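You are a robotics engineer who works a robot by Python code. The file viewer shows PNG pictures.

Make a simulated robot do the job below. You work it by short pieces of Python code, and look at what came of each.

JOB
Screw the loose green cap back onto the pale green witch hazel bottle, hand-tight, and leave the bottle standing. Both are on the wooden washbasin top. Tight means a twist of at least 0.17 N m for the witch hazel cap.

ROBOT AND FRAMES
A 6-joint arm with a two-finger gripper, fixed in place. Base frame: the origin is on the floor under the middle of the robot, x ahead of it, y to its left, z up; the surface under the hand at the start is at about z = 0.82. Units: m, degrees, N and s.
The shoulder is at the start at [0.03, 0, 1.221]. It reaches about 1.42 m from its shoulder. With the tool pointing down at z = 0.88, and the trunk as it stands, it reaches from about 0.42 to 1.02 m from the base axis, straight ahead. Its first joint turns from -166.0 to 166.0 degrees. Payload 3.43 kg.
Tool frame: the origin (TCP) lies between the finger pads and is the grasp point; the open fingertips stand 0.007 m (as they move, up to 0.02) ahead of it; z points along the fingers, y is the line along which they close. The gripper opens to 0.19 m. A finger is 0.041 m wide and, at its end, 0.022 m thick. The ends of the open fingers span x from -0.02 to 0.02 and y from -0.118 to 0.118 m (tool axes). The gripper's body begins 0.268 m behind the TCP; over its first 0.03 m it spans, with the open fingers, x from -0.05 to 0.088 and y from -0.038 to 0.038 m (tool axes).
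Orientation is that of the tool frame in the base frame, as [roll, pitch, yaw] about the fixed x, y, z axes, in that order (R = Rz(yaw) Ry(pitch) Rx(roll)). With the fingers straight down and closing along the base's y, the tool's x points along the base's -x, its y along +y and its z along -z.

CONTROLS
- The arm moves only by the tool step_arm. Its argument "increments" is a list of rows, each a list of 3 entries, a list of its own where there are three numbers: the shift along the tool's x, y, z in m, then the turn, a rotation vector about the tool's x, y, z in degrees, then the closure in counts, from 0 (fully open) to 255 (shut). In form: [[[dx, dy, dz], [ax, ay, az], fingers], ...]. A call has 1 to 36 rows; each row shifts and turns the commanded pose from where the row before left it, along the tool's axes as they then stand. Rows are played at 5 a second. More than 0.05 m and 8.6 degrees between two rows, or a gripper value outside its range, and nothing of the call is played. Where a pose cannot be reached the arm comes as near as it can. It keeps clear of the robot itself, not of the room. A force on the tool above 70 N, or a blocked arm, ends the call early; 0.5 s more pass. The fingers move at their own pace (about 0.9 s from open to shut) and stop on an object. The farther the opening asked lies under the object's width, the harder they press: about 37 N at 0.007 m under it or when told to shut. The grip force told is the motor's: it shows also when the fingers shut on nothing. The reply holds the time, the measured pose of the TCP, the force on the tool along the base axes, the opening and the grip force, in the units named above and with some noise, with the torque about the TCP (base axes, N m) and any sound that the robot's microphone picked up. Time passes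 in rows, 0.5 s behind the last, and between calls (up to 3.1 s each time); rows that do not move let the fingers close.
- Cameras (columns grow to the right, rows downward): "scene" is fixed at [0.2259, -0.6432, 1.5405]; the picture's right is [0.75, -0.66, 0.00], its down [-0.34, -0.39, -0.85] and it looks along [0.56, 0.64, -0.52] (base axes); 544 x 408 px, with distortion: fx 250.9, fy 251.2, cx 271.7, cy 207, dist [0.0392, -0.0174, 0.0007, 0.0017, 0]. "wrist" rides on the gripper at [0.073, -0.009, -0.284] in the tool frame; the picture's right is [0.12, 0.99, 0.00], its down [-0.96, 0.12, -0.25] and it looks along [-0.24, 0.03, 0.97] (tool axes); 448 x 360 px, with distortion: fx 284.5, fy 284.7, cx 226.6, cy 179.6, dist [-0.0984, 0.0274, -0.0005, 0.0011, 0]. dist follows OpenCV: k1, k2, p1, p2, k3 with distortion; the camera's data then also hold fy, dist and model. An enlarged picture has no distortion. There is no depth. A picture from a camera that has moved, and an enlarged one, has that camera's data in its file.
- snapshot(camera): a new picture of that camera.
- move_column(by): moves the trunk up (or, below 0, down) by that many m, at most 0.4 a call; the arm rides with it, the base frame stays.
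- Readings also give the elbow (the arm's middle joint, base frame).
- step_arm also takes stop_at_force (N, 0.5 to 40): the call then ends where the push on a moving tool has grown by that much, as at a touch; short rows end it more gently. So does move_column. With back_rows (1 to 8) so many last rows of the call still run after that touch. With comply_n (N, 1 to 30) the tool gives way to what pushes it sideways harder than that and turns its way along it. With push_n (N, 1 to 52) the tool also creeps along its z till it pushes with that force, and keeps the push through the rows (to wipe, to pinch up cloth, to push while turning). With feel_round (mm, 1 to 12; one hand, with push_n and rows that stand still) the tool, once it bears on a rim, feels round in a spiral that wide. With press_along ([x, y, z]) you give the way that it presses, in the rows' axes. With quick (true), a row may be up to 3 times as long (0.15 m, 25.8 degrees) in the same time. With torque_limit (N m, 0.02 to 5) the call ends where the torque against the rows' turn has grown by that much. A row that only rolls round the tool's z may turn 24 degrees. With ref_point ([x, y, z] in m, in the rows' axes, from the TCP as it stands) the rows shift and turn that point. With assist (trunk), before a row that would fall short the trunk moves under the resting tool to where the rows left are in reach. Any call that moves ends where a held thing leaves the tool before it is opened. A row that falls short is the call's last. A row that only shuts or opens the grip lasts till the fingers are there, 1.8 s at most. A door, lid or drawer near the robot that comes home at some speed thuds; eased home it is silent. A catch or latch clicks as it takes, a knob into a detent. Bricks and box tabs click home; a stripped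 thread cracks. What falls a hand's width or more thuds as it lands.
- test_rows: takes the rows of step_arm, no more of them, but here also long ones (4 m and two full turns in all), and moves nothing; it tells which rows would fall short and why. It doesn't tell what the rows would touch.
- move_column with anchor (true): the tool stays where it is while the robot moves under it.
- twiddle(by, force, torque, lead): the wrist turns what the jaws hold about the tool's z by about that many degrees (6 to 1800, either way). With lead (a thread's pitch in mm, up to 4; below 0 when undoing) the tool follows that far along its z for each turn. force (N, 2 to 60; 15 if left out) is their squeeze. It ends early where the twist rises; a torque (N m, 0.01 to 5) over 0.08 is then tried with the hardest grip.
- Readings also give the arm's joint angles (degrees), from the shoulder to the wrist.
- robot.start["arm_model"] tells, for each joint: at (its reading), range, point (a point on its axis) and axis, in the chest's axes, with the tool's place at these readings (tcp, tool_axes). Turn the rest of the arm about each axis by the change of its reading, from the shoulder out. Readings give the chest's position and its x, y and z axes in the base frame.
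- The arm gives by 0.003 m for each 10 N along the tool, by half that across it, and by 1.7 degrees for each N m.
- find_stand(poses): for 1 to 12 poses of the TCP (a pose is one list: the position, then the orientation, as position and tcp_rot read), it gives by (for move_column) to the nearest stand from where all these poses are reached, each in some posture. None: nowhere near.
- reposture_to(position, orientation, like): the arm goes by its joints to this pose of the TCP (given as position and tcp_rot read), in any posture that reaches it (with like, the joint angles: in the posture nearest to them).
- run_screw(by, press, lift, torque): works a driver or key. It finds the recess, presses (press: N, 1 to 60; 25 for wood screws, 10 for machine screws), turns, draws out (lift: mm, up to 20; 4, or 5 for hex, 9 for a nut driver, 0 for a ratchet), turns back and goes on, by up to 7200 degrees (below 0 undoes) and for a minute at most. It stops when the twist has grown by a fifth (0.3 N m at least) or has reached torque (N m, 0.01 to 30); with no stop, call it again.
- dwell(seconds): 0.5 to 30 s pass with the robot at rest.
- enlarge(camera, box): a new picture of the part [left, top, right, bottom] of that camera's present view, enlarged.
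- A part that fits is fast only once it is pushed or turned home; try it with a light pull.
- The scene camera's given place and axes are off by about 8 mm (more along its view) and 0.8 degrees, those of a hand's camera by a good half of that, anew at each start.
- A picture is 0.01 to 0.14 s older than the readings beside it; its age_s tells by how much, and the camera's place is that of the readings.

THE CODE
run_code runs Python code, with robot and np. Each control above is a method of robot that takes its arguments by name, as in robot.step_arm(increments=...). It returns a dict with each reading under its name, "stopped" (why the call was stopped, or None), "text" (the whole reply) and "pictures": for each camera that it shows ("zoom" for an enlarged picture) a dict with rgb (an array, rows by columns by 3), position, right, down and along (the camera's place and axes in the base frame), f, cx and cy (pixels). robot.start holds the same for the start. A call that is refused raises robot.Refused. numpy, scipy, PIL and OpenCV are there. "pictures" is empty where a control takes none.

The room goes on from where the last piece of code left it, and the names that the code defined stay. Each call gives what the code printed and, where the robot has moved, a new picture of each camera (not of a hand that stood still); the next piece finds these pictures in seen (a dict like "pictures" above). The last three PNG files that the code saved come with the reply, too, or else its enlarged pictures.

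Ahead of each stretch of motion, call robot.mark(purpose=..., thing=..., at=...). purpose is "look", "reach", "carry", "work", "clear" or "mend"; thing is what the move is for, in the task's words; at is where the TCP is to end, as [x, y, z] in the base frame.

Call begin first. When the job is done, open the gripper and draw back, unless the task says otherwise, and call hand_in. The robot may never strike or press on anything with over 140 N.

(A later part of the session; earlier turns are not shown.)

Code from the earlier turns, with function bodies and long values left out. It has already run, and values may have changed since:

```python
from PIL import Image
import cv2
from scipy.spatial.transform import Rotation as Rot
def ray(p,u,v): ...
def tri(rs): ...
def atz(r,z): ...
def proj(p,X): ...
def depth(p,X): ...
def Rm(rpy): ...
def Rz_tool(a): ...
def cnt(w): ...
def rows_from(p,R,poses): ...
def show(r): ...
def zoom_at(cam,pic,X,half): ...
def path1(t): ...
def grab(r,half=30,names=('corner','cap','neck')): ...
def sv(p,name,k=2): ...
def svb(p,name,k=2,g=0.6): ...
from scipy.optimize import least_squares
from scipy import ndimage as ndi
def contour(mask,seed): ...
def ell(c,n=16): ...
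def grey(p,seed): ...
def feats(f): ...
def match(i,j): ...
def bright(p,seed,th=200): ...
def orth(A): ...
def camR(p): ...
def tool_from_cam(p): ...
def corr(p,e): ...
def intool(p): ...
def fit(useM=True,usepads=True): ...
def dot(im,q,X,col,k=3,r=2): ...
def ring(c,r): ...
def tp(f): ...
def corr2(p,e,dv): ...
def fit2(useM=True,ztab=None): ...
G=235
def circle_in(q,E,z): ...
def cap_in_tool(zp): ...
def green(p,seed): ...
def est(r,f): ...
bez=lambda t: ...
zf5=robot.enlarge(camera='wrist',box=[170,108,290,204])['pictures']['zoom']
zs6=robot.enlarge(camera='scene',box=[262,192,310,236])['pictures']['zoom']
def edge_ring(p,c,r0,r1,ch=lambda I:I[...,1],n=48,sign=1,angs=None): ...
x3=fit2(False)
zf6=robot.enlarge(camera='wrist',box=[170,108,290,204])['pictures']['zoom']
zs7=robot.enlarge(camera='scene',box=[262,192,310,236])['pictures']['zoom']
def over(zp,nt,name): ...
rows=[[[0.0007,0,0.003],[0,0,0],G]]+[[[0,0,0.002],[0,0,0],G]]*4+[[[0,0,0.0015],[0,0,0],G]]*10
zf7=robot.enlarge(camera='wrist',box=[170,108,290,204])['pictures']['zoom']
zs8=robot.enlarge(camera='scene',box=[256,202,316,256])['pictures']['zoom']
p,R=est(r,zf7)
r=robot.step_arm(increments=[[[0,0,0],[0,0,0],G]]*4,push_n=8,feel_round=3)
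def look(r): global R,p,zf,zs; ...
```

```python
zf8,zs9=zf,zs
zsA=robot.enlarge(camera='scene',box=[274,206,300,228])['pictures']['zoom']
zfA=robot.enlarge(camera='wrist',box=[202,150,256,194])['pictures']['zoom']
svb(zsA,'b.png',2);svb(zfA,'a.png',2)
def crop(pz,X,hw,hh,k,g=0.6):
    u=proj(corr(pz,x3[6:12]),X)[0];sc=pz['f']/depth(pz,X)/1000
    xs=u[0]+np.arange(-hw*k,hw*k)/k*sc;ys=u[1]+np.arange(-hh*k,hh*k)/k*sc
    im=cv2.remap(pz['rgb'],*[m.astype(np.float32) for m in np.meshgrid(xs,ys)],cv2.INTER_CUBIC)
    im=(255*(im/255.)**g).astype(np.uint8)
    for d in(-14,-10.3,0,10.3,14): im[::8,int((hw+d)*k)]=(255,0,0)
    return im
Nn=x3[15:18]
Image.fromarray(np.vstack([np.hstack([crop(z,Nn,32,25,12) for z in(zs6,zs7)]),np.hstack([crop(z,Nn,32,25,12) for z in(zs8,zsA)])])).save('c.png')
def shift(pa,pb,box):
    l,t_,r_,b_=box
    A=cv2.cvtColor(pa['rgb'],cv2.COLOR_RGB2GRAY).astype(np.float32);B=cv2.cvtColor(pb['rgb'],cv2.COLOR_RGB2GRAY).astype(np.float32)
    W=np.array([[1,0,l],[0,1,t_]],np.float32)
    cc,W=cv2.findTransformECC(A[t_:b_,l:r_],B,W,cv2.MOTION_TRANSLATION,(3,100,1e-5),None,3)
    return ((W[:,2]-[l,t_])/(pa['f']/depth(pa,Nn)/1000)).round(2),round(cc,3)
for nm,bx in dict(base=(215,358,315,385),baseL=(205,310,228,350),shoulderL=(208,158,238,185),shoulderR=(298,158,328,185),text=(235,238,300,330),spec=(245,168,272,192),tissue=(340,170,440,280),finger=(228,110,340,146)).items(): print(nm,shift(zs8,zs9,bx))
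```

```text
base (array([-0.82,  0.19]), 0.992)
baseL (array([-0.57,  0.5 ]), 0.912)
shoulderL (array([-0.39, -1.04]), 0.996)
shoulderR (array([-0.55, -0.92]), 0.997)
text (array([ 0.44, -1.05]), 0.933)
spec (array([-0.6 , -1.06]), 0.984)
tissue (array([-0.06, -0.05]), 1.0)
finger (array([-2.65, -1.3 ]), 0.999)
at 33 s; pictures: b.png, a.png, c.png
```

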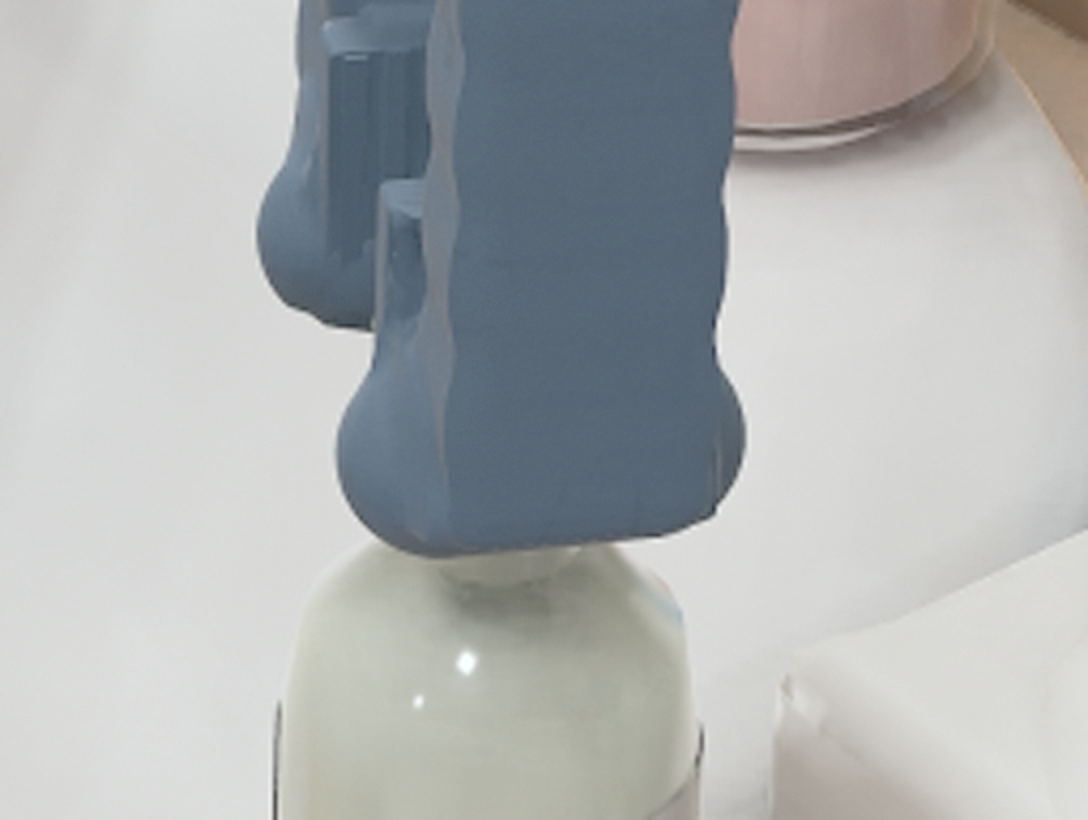

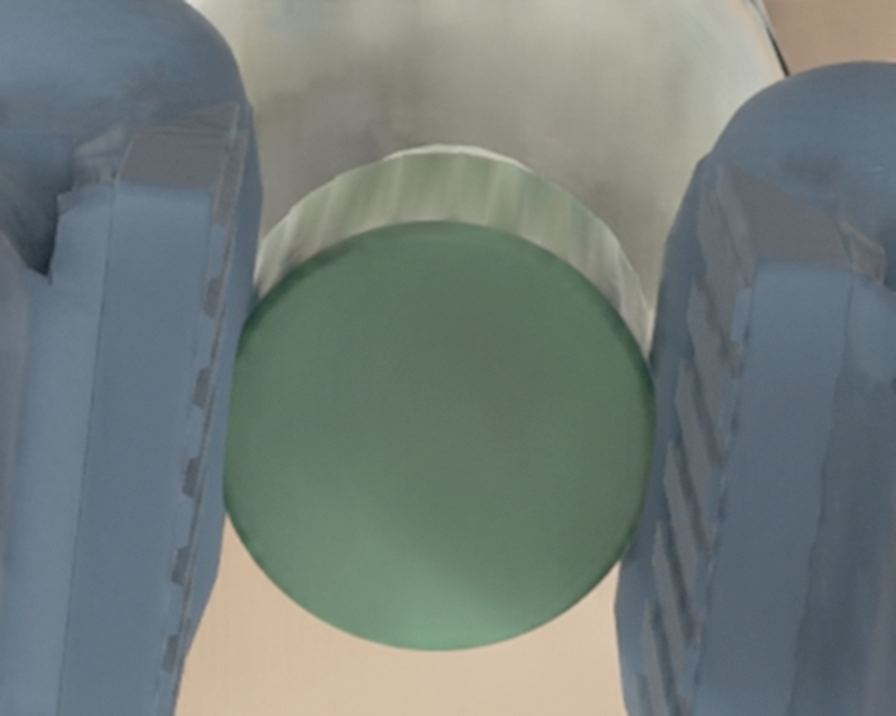

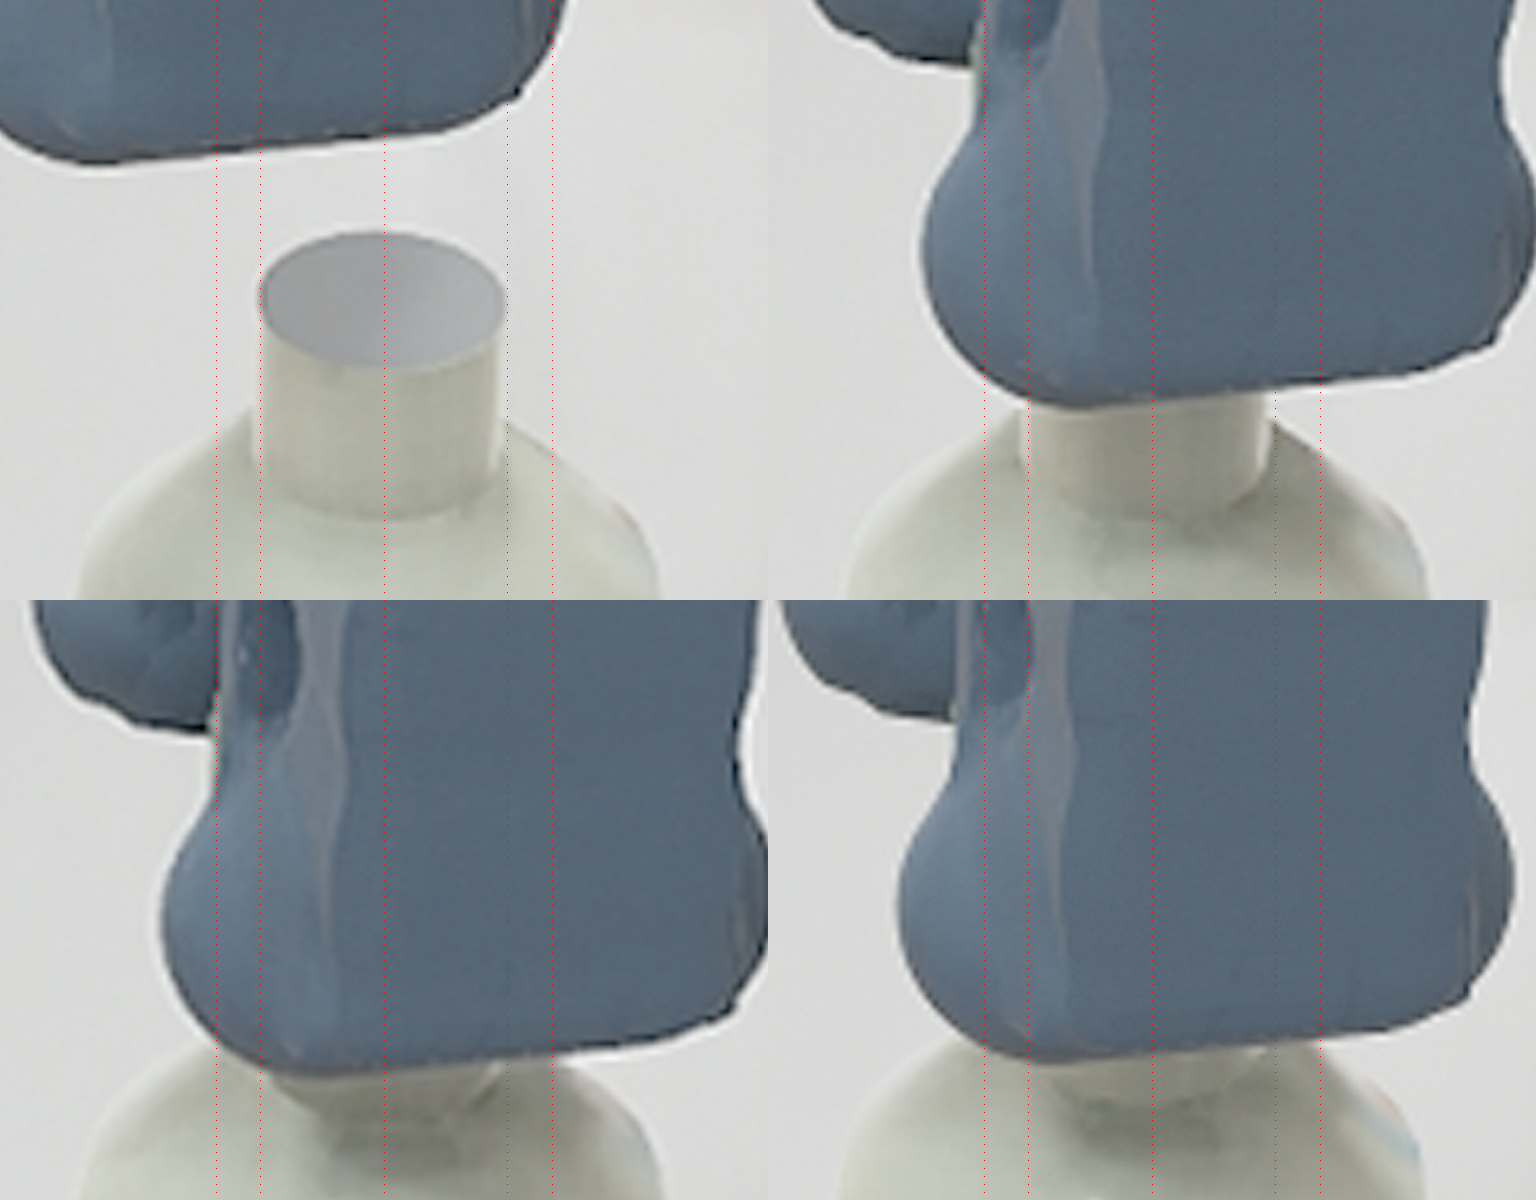

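```python
robot.mark(purpose='mend',thing='green cap',at=[0.8184,-0.0472,1.0])
r=robot.step_arm(increments=[[[0.0002,0.0015,-0.002],[0,0,0],G],[[0.0003,0.001,-0.002],[0,0,0],G],[[0.0005,0.0008,0],[0,0,0],G],[[0,0,0],[0,0,0],G],[[0,0,0],[0,0,0],G],[[0,0,0],[0,0,0],G]])
show(r);look(r)
BX=dict(base=(215,358,315,385),baseL=(205,310,228,350),shoulderL=(208,158,238,185),shoulderR=(298,158,328,185),text=(235,238,300,330),spec=(245,168,272,192),tissue=(340,170,440,280),finger=(228,110,340,146))
for nm,bx in BX.items(): print(nm,shift(zs8,zs,bx))
```

```text
{'stopped': None, 't': 34.2, 'position': [0.817, -0.0482, 0.9996], 'tcp_rot': [-179.8, 0.3, -29.9], 'wrist_force': [0.1, 0.3, 1.5], 'mean force': [0.61, 0.76, 2.11], 'torque': [0.06, -0.03, 0.0], 'opening': 0.0268, 'grasp_force': 37.1, 'joint angles': [3.6, 40.9, 0.0, 83.5, 0.3, 55.6, -153.9], "joints allow a turn about the tool's z of": [320.0, -10.0], 'trunk travel left (down, up)': [-0.198, 0.242], 'chest position': [0.0009, 0.0, 1.2194]}
est [ 0.8175 -0.048   0.999 ] [-179.82    0.23  -29.91]
neck in tool [ 0.9 -1.7 15.6]
ell [217.7 255.7  96.8  97.8]
cap in tool -0.006 [ 0.55 -0.42] 13.38
cap in tool -0.0035 [-0.07 -0.33] 13.5
cap in tool -0.001 [-0.7  -0.24] 13.63
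base (array([-0.72,  0.63]), 0.992)
baseL (array([-0.51,  0.5 ]), 0.913)
shoulderL (array([-0.65,  1.2 ]), 0.995)
shoulderR (array([-0.67,  0.92]), 0.997)
text (array([0.5 , 1.02]), 0.955)
spec (array([-0.63,  0.85]), 0.99)
tissue (array([0.03, 0.01]), 1.0)
finger (array([-1.13,  1.06]), 0.999)
at 34 s; pictures: scene, wrist, a.png, b.png
```

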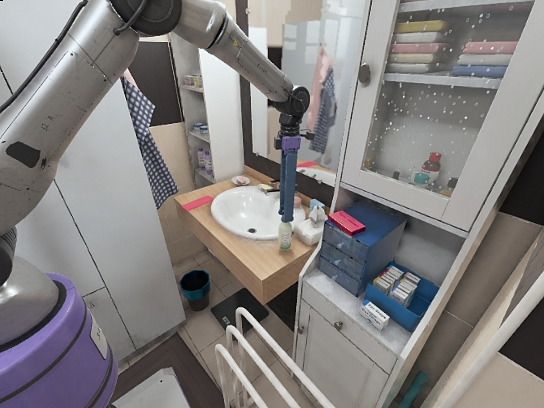

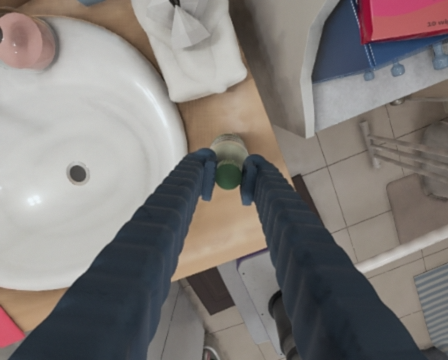

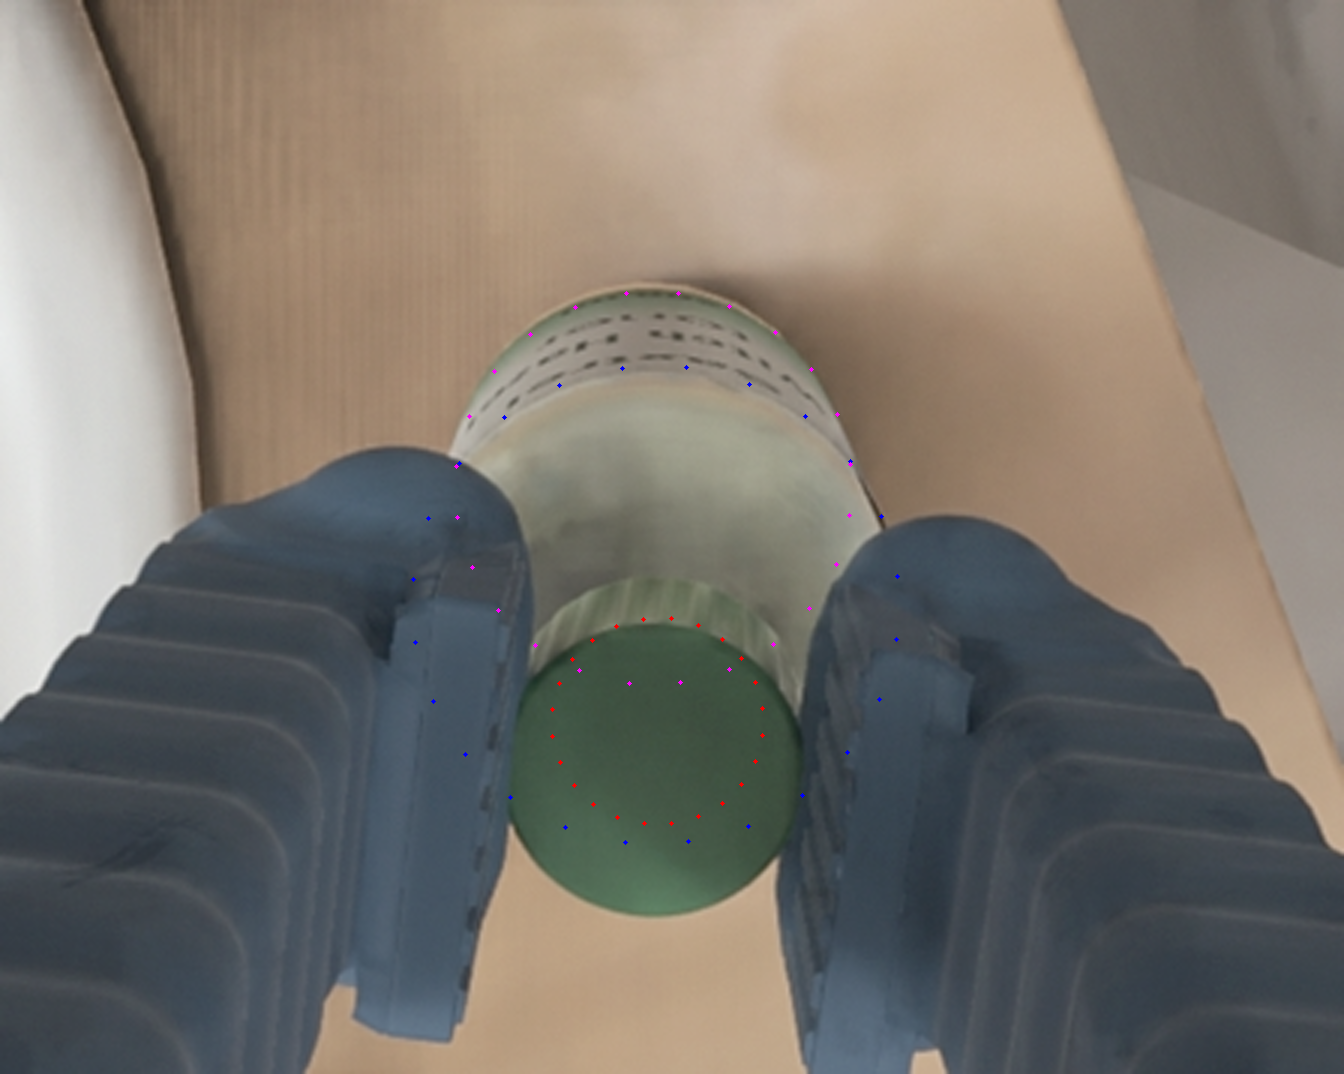

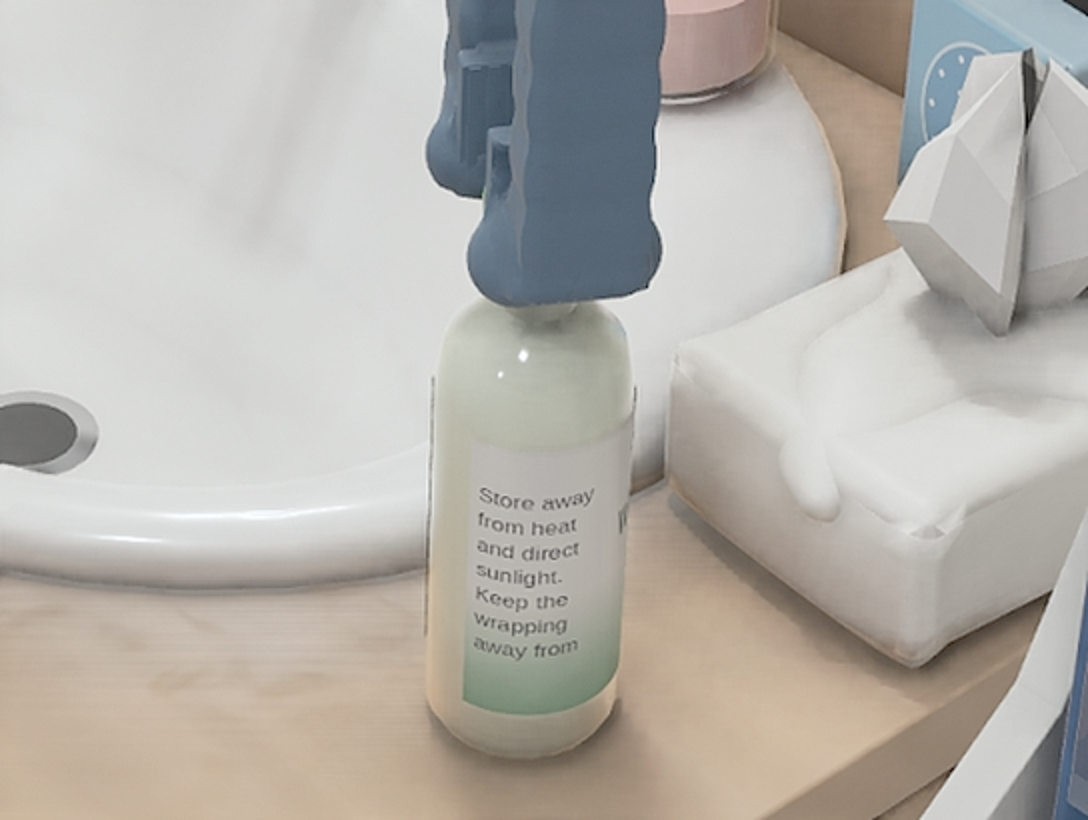

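```python
zs10=zs
robot.mark(purpose='work',thing='green cap',at=[0.8177,-0.048,0.996])
r=robot.step_arm(increments=[[[0,0,0],[0,0,7.5],G]]*10,push_n=7,torque_limit=0.12)
show(r);look(r)
for nm,bx in BX.items():
    try: print(nm,shift(zs10,zs,bx))
    except Exception as e: print(nm,'-')
zsA=robot.enlarge(camera='scene',box=[272,204,302,230])['pictures']['zoom'];svb(zsA,'c.png',2)
```

```text
{'stopped': None, 't': 36.7, 'position': [0.8192, -0.0482, 1.0005], 'tcp_rot': [-179.6, 0.0, -104.7], 'wrist_force': [2.2, 1.1, 7.7], 'torque': [-0.04, -0.09, 0.01], 'opening': 0.0268, 'grasp_force': 36.4, 'joint angles': [3.5, 40.8, 0.0, 83.7, -0.1, 55.2, -78.7], "joints allow a turn about the tool's z of": [250.0, -90.0], 'trunk travel left (down, up)': [-0.198, 0.242], 'chest position': [0.0007, 0.0, 1.2194]}
est [ 0.8185 -0.0477  0.9994] [-1.7964e+02 -2.0000e-02 -1.0473e+02]
neck in tool [-1.  -0.3 16. ]
ell [223.5 178.5 417.7 537.6]
cap in tool -0.006 [18.81 -1.21] 64.37
cap in tool -0.0035 [18.35 -1.13] 64.95
cap in tool -0.001 [17.9  -1.04] 65.53
base (array([7.48, 1.94]), 0.984)
baseL (array([-1.33, 10.16]), 0.632)
shoulderL (array([ 3.69, 12.37]), 0.945)
shoulderR (array([6.39, 1.87]), 0.962)
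text (array([3.54, 1.95]), 0.575)
spec -
tissue (array([-0.14,  0.1 ]), 0.995)
finger (array([-16.43,  -1.69]), 0.633)
at 37 s; pictures: scene, wrist, a.png, b.png, c.png
```

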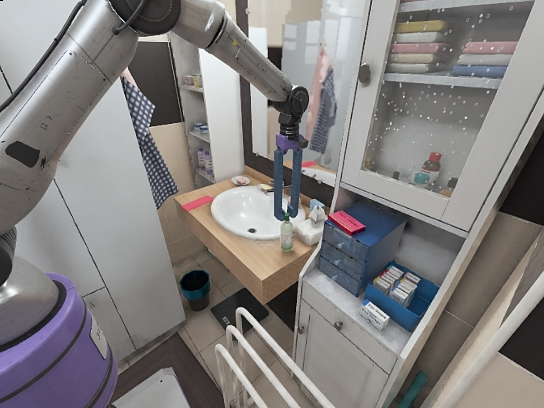

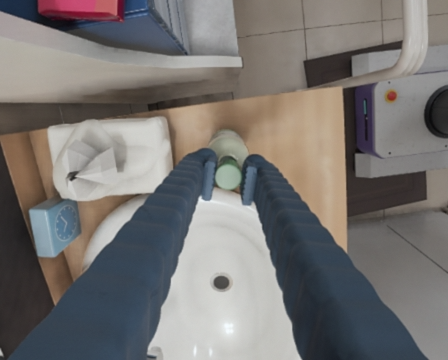

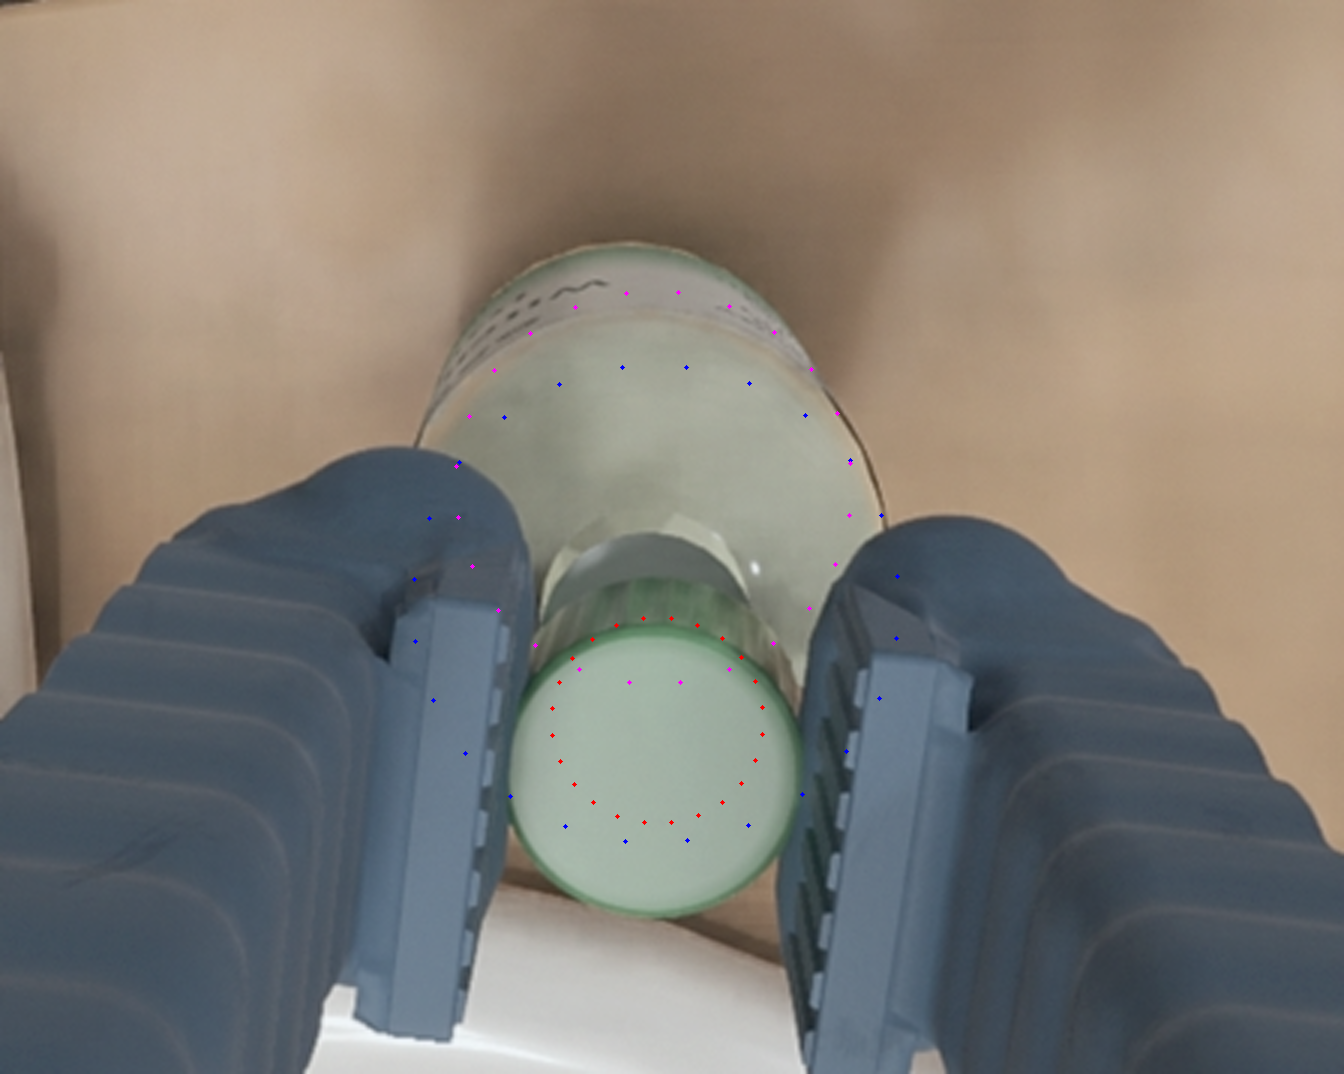

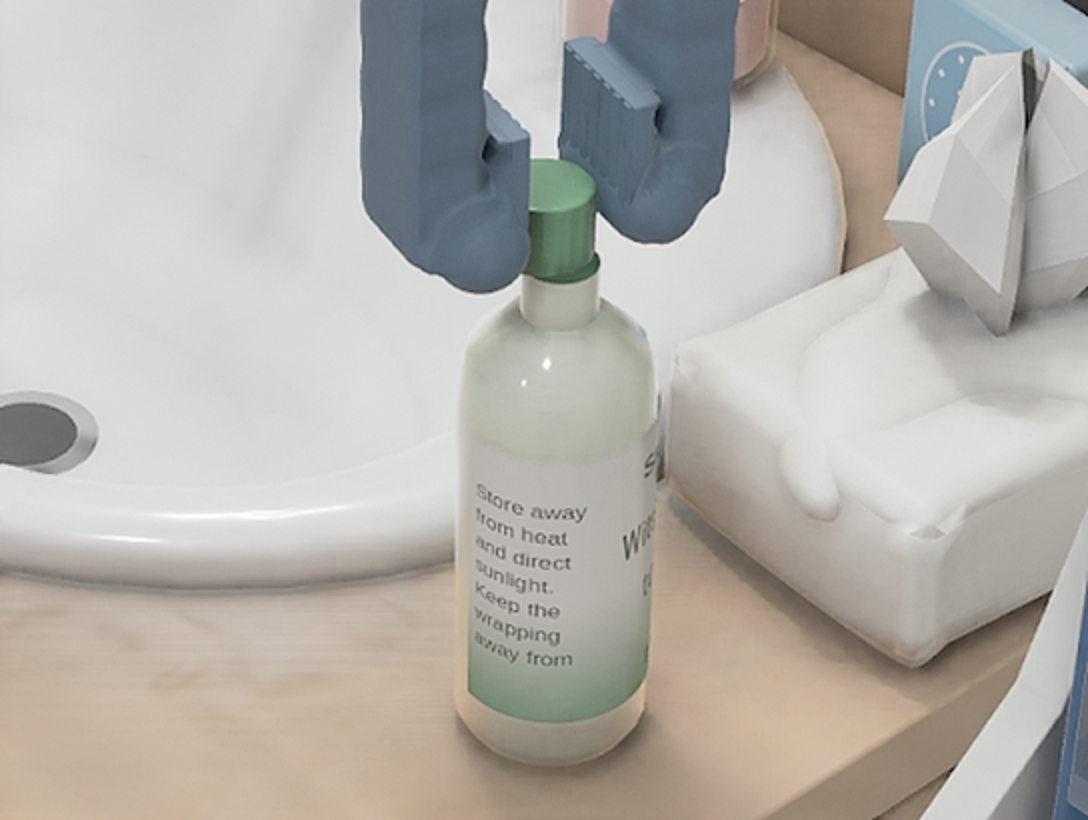

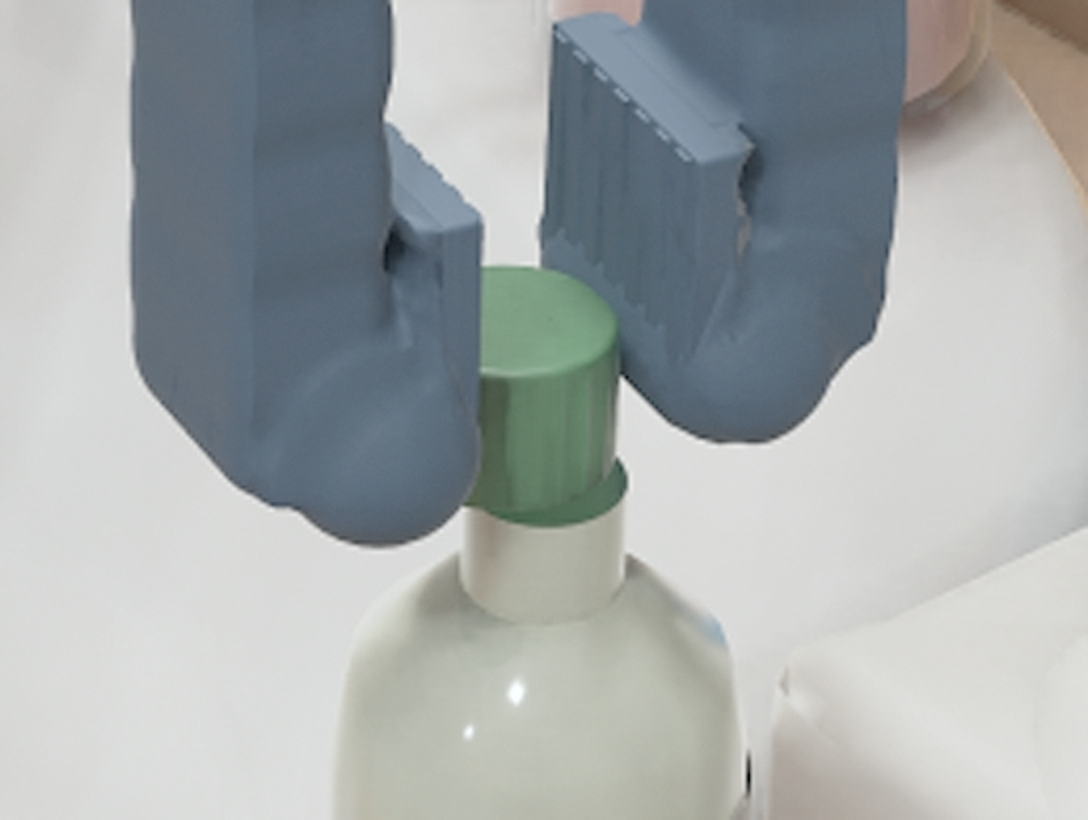

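```python
zs11,zf11,zsA11=zs,zf,zsA
robot.mark(purpose='mend',thing='green cap',at=[0.82,-0.055,1.002])
r=robot.step_arm(increments=[[[0,-0.0008,-0.003],[0,0,0],G],[[0,-0.0008,-0.003],[0,0,0],G],[[0.001,-0.0008,-0.003],[0,0,0],G],[[0.001,0,0],[0,0,0],G],[[0,0,0],[0,0,0],G],[[0,0,0],[0,0,0],G],[[0,0,0],[0,0,0],G]])
show(r)
def look2(r):
    global zf,zs,p,R,zsA,zfA
    zf=robot.enlarge(camera='wrist',box=[170,108,290,204])['pictures']['zoom']
    zs=robot.enlarge(camera='scene',box=[256,202,316,256])['pictures']['zoom']
    def avg(cam,box,n=4):
        L=[robot.enlarge(camera=cam,box=box)['pictures']['zoom'] for _ in range(n)]
        q=dict(L[0]);q['rgb']=np.mean([l['rgb'] for l in L],0).round().astype(np.uint8);return q
    zsA=avg('scene',[272,204,302,230]);zfA=avg('wrist',[186,122,274,193])
    p,R=est(r,zf)
    svb(zfA,'a.png',3,0.9);svb(zs,'b.png');svb(zsA,'c.png',2,0.9)
look2(r)
```

```text
{'stopped': None, 't': 38.2, 'position': [0.819, -0.0505, 1.0042], 'tcp_rot': [-179.7, 0.0, -104.7], 'wrist_force': [0.1, 0.2, -0.6], 'mean force': [-0.25, 0.14, 0.32], 'torque': [-0.01, 0.0, -0.03], 'opening': 0.0268, 'grasp_force': 37.0, 'joint angles': [3.7, 40.6, 0.0, 83.3, 0.0, 55.9, -79.0], "joints allow a turn about the tool's z of": [250.0, -90.0], 'trunk travel left (down, up)': [-0.198, 0.242], 'chest position': [0.001, 0.0, 1.2194]}
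est [ 0.8188 -0.0508  1.0043] [-1.7974e+02  4.0000e-02 -1.0475e+02]
at 38 s; pictures: scene, wrist, a.png, b.png, c.png
```

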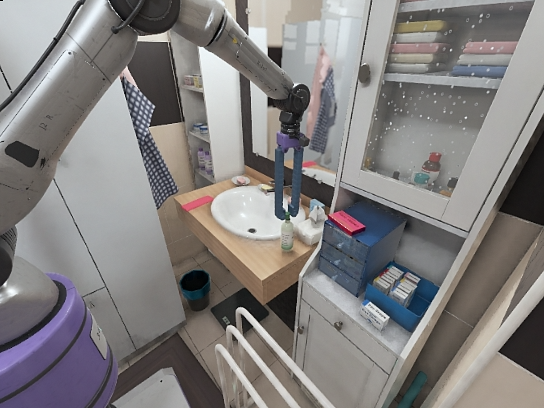

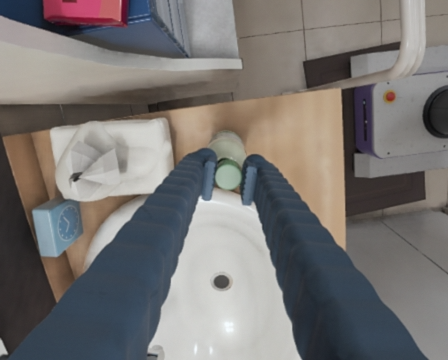

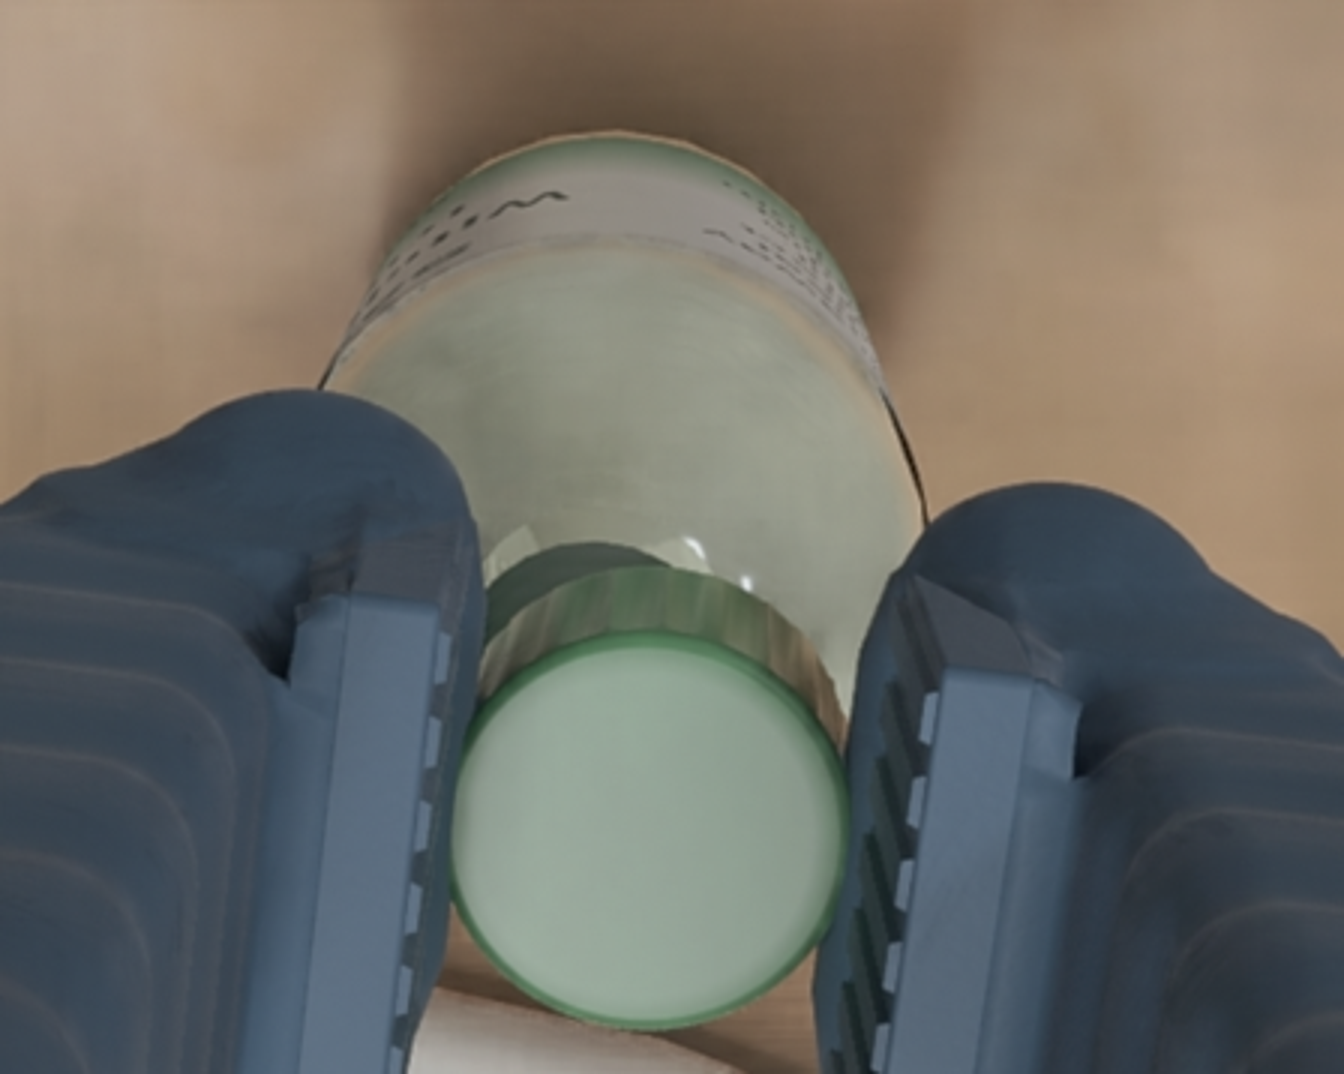

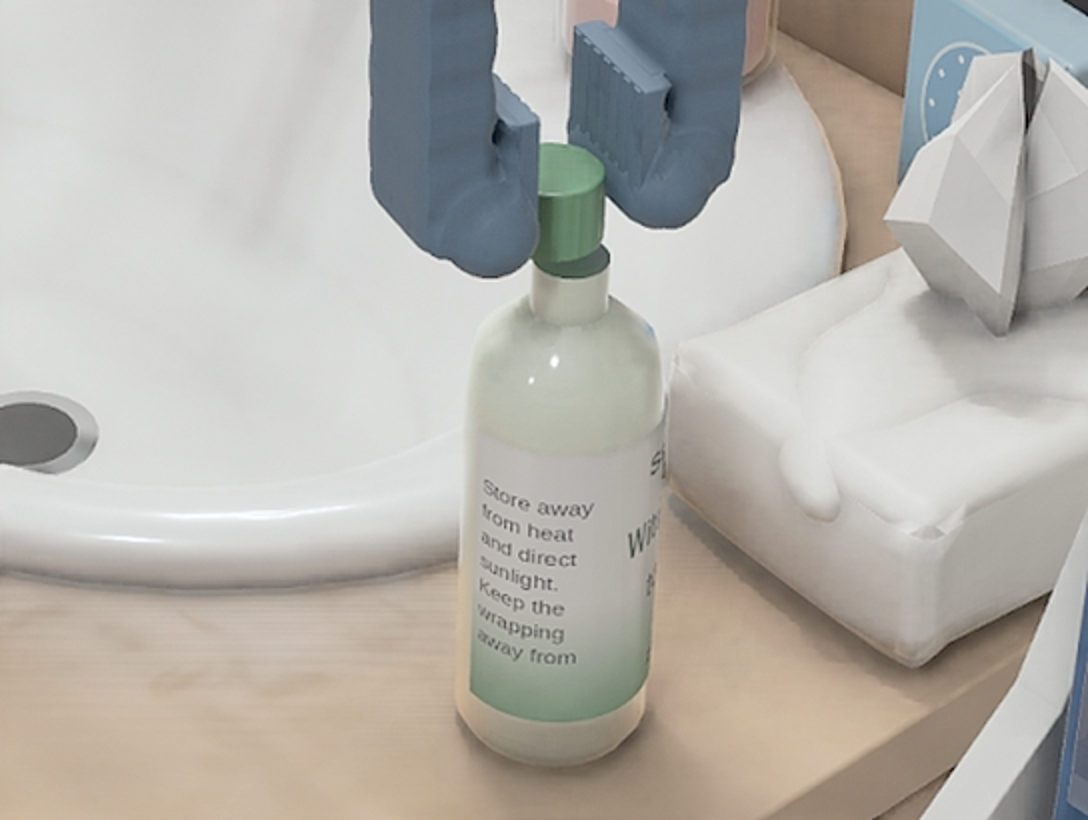

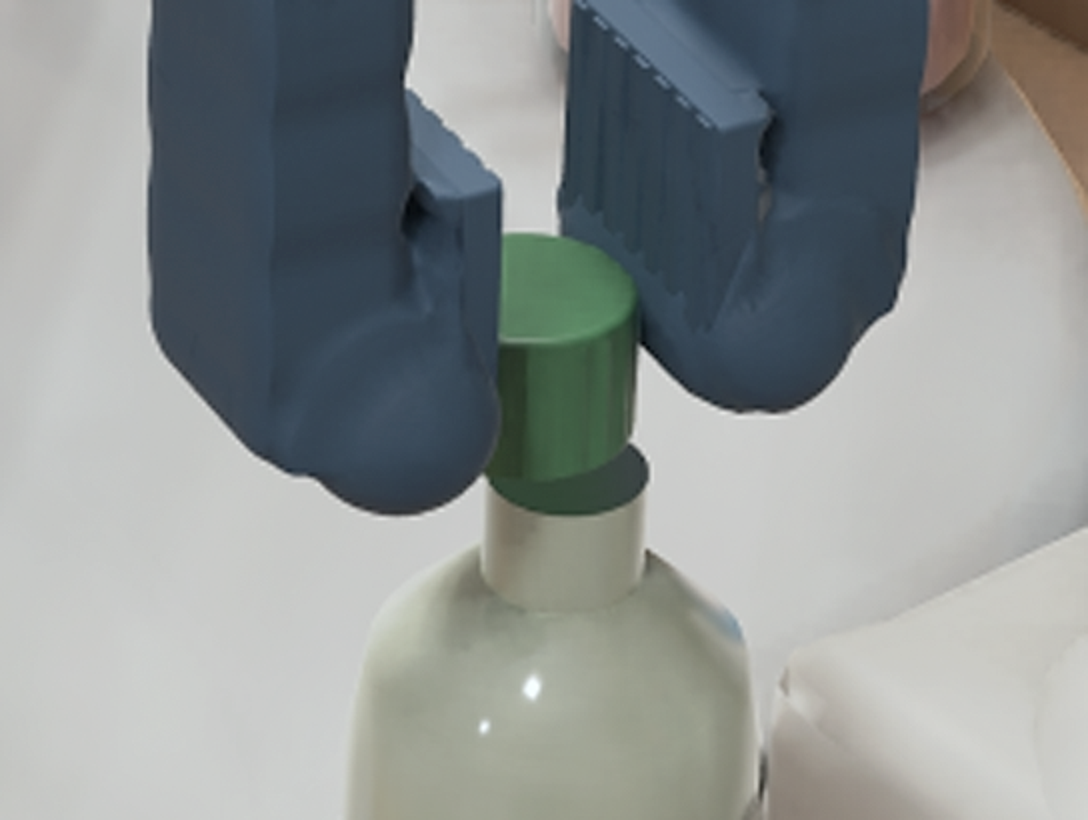

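```python
def cpts(c,rad,angs,tilt=(0,0)):
    angs=np.radians(angs);L=np.c_[rad*np.cos(angs),rad*np.sin(angs),0*angs]
    return np.array(c)+L@Rot.from_rotvec([tilt[0],tilt[1],0]).as_matrix().T
def snap(pz,U,w=4,sig=0.8):
    I=cv2.GaussianBlur(pz['rgb'].astype(float),(0,0),sig);T=np.gradient(U,axis=0);Nn=np.c_[T[:,1],-T[:,0]];Nn/=np.linalg.norm(Nn,axis=1)[:,None]
    s_=np.arange(-w,w+.01,0.1);out=[]
    for u,n_ in zip(U,Nn):
        g=0
        for o in(-1,0,1):
            P=u+s_[:,None]*n_+o*np.array([-n_[1],n_[0]])
            pr=np.array([ndi.map_coordinates(I[...,k],[P[:,1],P[:,0]],order=1) for k in range(3)])
            g=g+np.linalg.norm(ndi.gaussian_filter1d(pr,6,axis=1,order=1,mode='nearest'),axis=0)
        out.append(u+s_[np.argmax(g)]*n_)
    return np.array(out),Nn
qw=corr(intool(zfA),x3[:6]);qs=corr(zsA,x3[6:12])
# parameters in mm / deg: cap bottom xyz, tilt x,y, r, h, neck xyz, rn, scene shift 2
def curves(y,qw,qs,p,R):
    cb=y[:3]/1000;tl=np.radians(y[3:5]);ax=Rot.from_rotvec([*tl,0]).as_matrix()[:,2];rc=y[5]/1000;ct=cb-ax*y[6]/1000;nk=y[7:10]/1000;rn=y[10]/1000
    W=lambda X:proj(qw,X);S=lambda X:proj(qs,p+X@R.T+qs['right']*y[11]/1000+qs['down']*y[12]/1000)
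    d=R.T@(qs['position']-p);a0=np.degrees(np.arctan2(d[1],d[0]));L=np.linspace
    side=lambda c,rad,a,ax,zs_:cpts(c,rad,np.array([a]))+np.outer(zs_,ax)
    dn=R.T@[0,0,-1.]
    return dict(w_capbot=W(cpts(cb,rc,L(-45,50,12),tl)),w_captop=W(cpts(ct,rc-0.0002,L(125,240,12),tl)),w_neck=W(cpts(nk,rn,L(-50,18,12))),
      s_capbot=S(cpts(cb,rc,L(a0-68,a0+12,12),tl)),s_captop=S(cpts(ct-ax*0.0004,rc-0.0005,L(a0-185,a0-110,10),tl)),s_capside=S(side(cb,rc,a0-89.2,ax,-L(0.002,0.017,8))),
      s_neck=S(cpts(nk,rn,L(a0-125,a0+70,16))),s_neckL=S(side(nk,rn,a0+89.4,dn,L(0.002,0.009,5))),s_neckR=S(side(nk,rn,a0-89.4,dn,L(0.003,0.009,5))))
def fitrel(y0,zfA,zsA,p,R,sig0,skip=(),ws=(6,3,2)):
    qw=corr(intool(zfA),x3[:6]);qs=corr(zsA,x3[6:12]);y=y0.copy()
    for w in ws:
        cv=curves(y,qw,qs,p,R);ob={k:snap(zfA if k[0]=='w' else zsA,U,w) for k,U in cv.items() if k not in skip}
        def res(y):
            cv=curves(y,qw,qs,p,R)
            return np.concatenate([((cv[k]-P)*Nn).sum(1)/0.4 for k,(P,Nn) in ob.items()]+[(y-y0)/sig0])
        so=least_squares(res,y,loss='soft_l1');y=so.x
    sd=np.sqrt(np.diag(np.linalg.inv(so.jac.T@so.jac)));cv=curves(y,qw,qs,p,R)
    print('capbot',y[:3].round(2),'tilt',y[3:5].round(2),'r,h',y[5:7].round(2),'neck',y[7:10].round(2),y[10].round(2),'shift',y[11:].round(2),'neck-cap',(y[7:10]-y[:3]).round(2));print(sd.round(2))
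    print({k:(round(float(((cv[k]-P)*Nn).sum(1).mean()),2),round(float(((cv[k]-P)*Nn).sum(1).std()),2)) for k,(P,Nn) in ob.items()})
    for c,pz,nm in(('w',zfA,'a.png'),('s',zsA,'c.png')):
        im=cv2.resize(pz['rgb'],None,fx=3,fy=3,interpolation=cv2.INTER_CUBIC)
        for k in cv:
            if k[0]==c:
                for u in cv[k]:cv2.circle(im,(int(round(u[0]*3+1)),int(round(u[1]*3+1))),2,(255,0,0),-1)
                if k in ob:
                    for u in ob[k][0]:cv2.circle(im,(int(round(u[0]*3+1)),int(round(u[1]*3+1))),1,(255,255,0),-1)
        Image.fromarray(im if c=='w' else im[200:1100,400:1300]).save(nm)
    return y
y0=np.array([0.6,-0.2,15.5,0,2,14,18.5,4.6,-3.9,20.5,10.3,0,0])
u=proj(qs,p+R@(y0[7:10]/1000))[0];sc=qs['f']/depth(qs,p)/1000;y0[11:]=(np.array([567/2,470/2])-u)/sc;print(y0[11:],sc)
sig0=np.array([2,2,0.3,1,2,0.5,2,3,3,3,0.2,3,3])
y1=fitrel(y0,zfA,zsA,p,R,sig0)
ref=dict(zfA=zfA,zsA=zsA,zs=zs,p=p,R=R,y=y1)
```

```text
[-0.43019832 -0.0317371 ] 3.99233801885787
capbot [ 0.15 -0.18 15.45] tilt [-0.43 -1.07] r,h [14.17 18.32] neck [ 4.05 -4.93 22.93] 10.07 shift [-1.05 -1.37] neck-cap [ 3.9  -4.75  7.47]
[0.14 0.06 0.3  0.35 0.57 0.08 0.21 0.09 0.07 0.34 0.04 0.07 0.24]
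{'w_capbot': (-0.07, 0.34), 'w_captop': (0.01, 0.63), 'w_neck': (-0.0, 0.1), 's_capbot': (-0.03, 0.5), 's_captop': (0.11, 0.52), 's_capside': (0.09, 0.51), 's_neck': (-0.36, 0.48), 's_neckL': (-0.22, 0.19), 's_neckR': (0.65, 0.24)}
at 38 s; pictures: a.png, c.png
```

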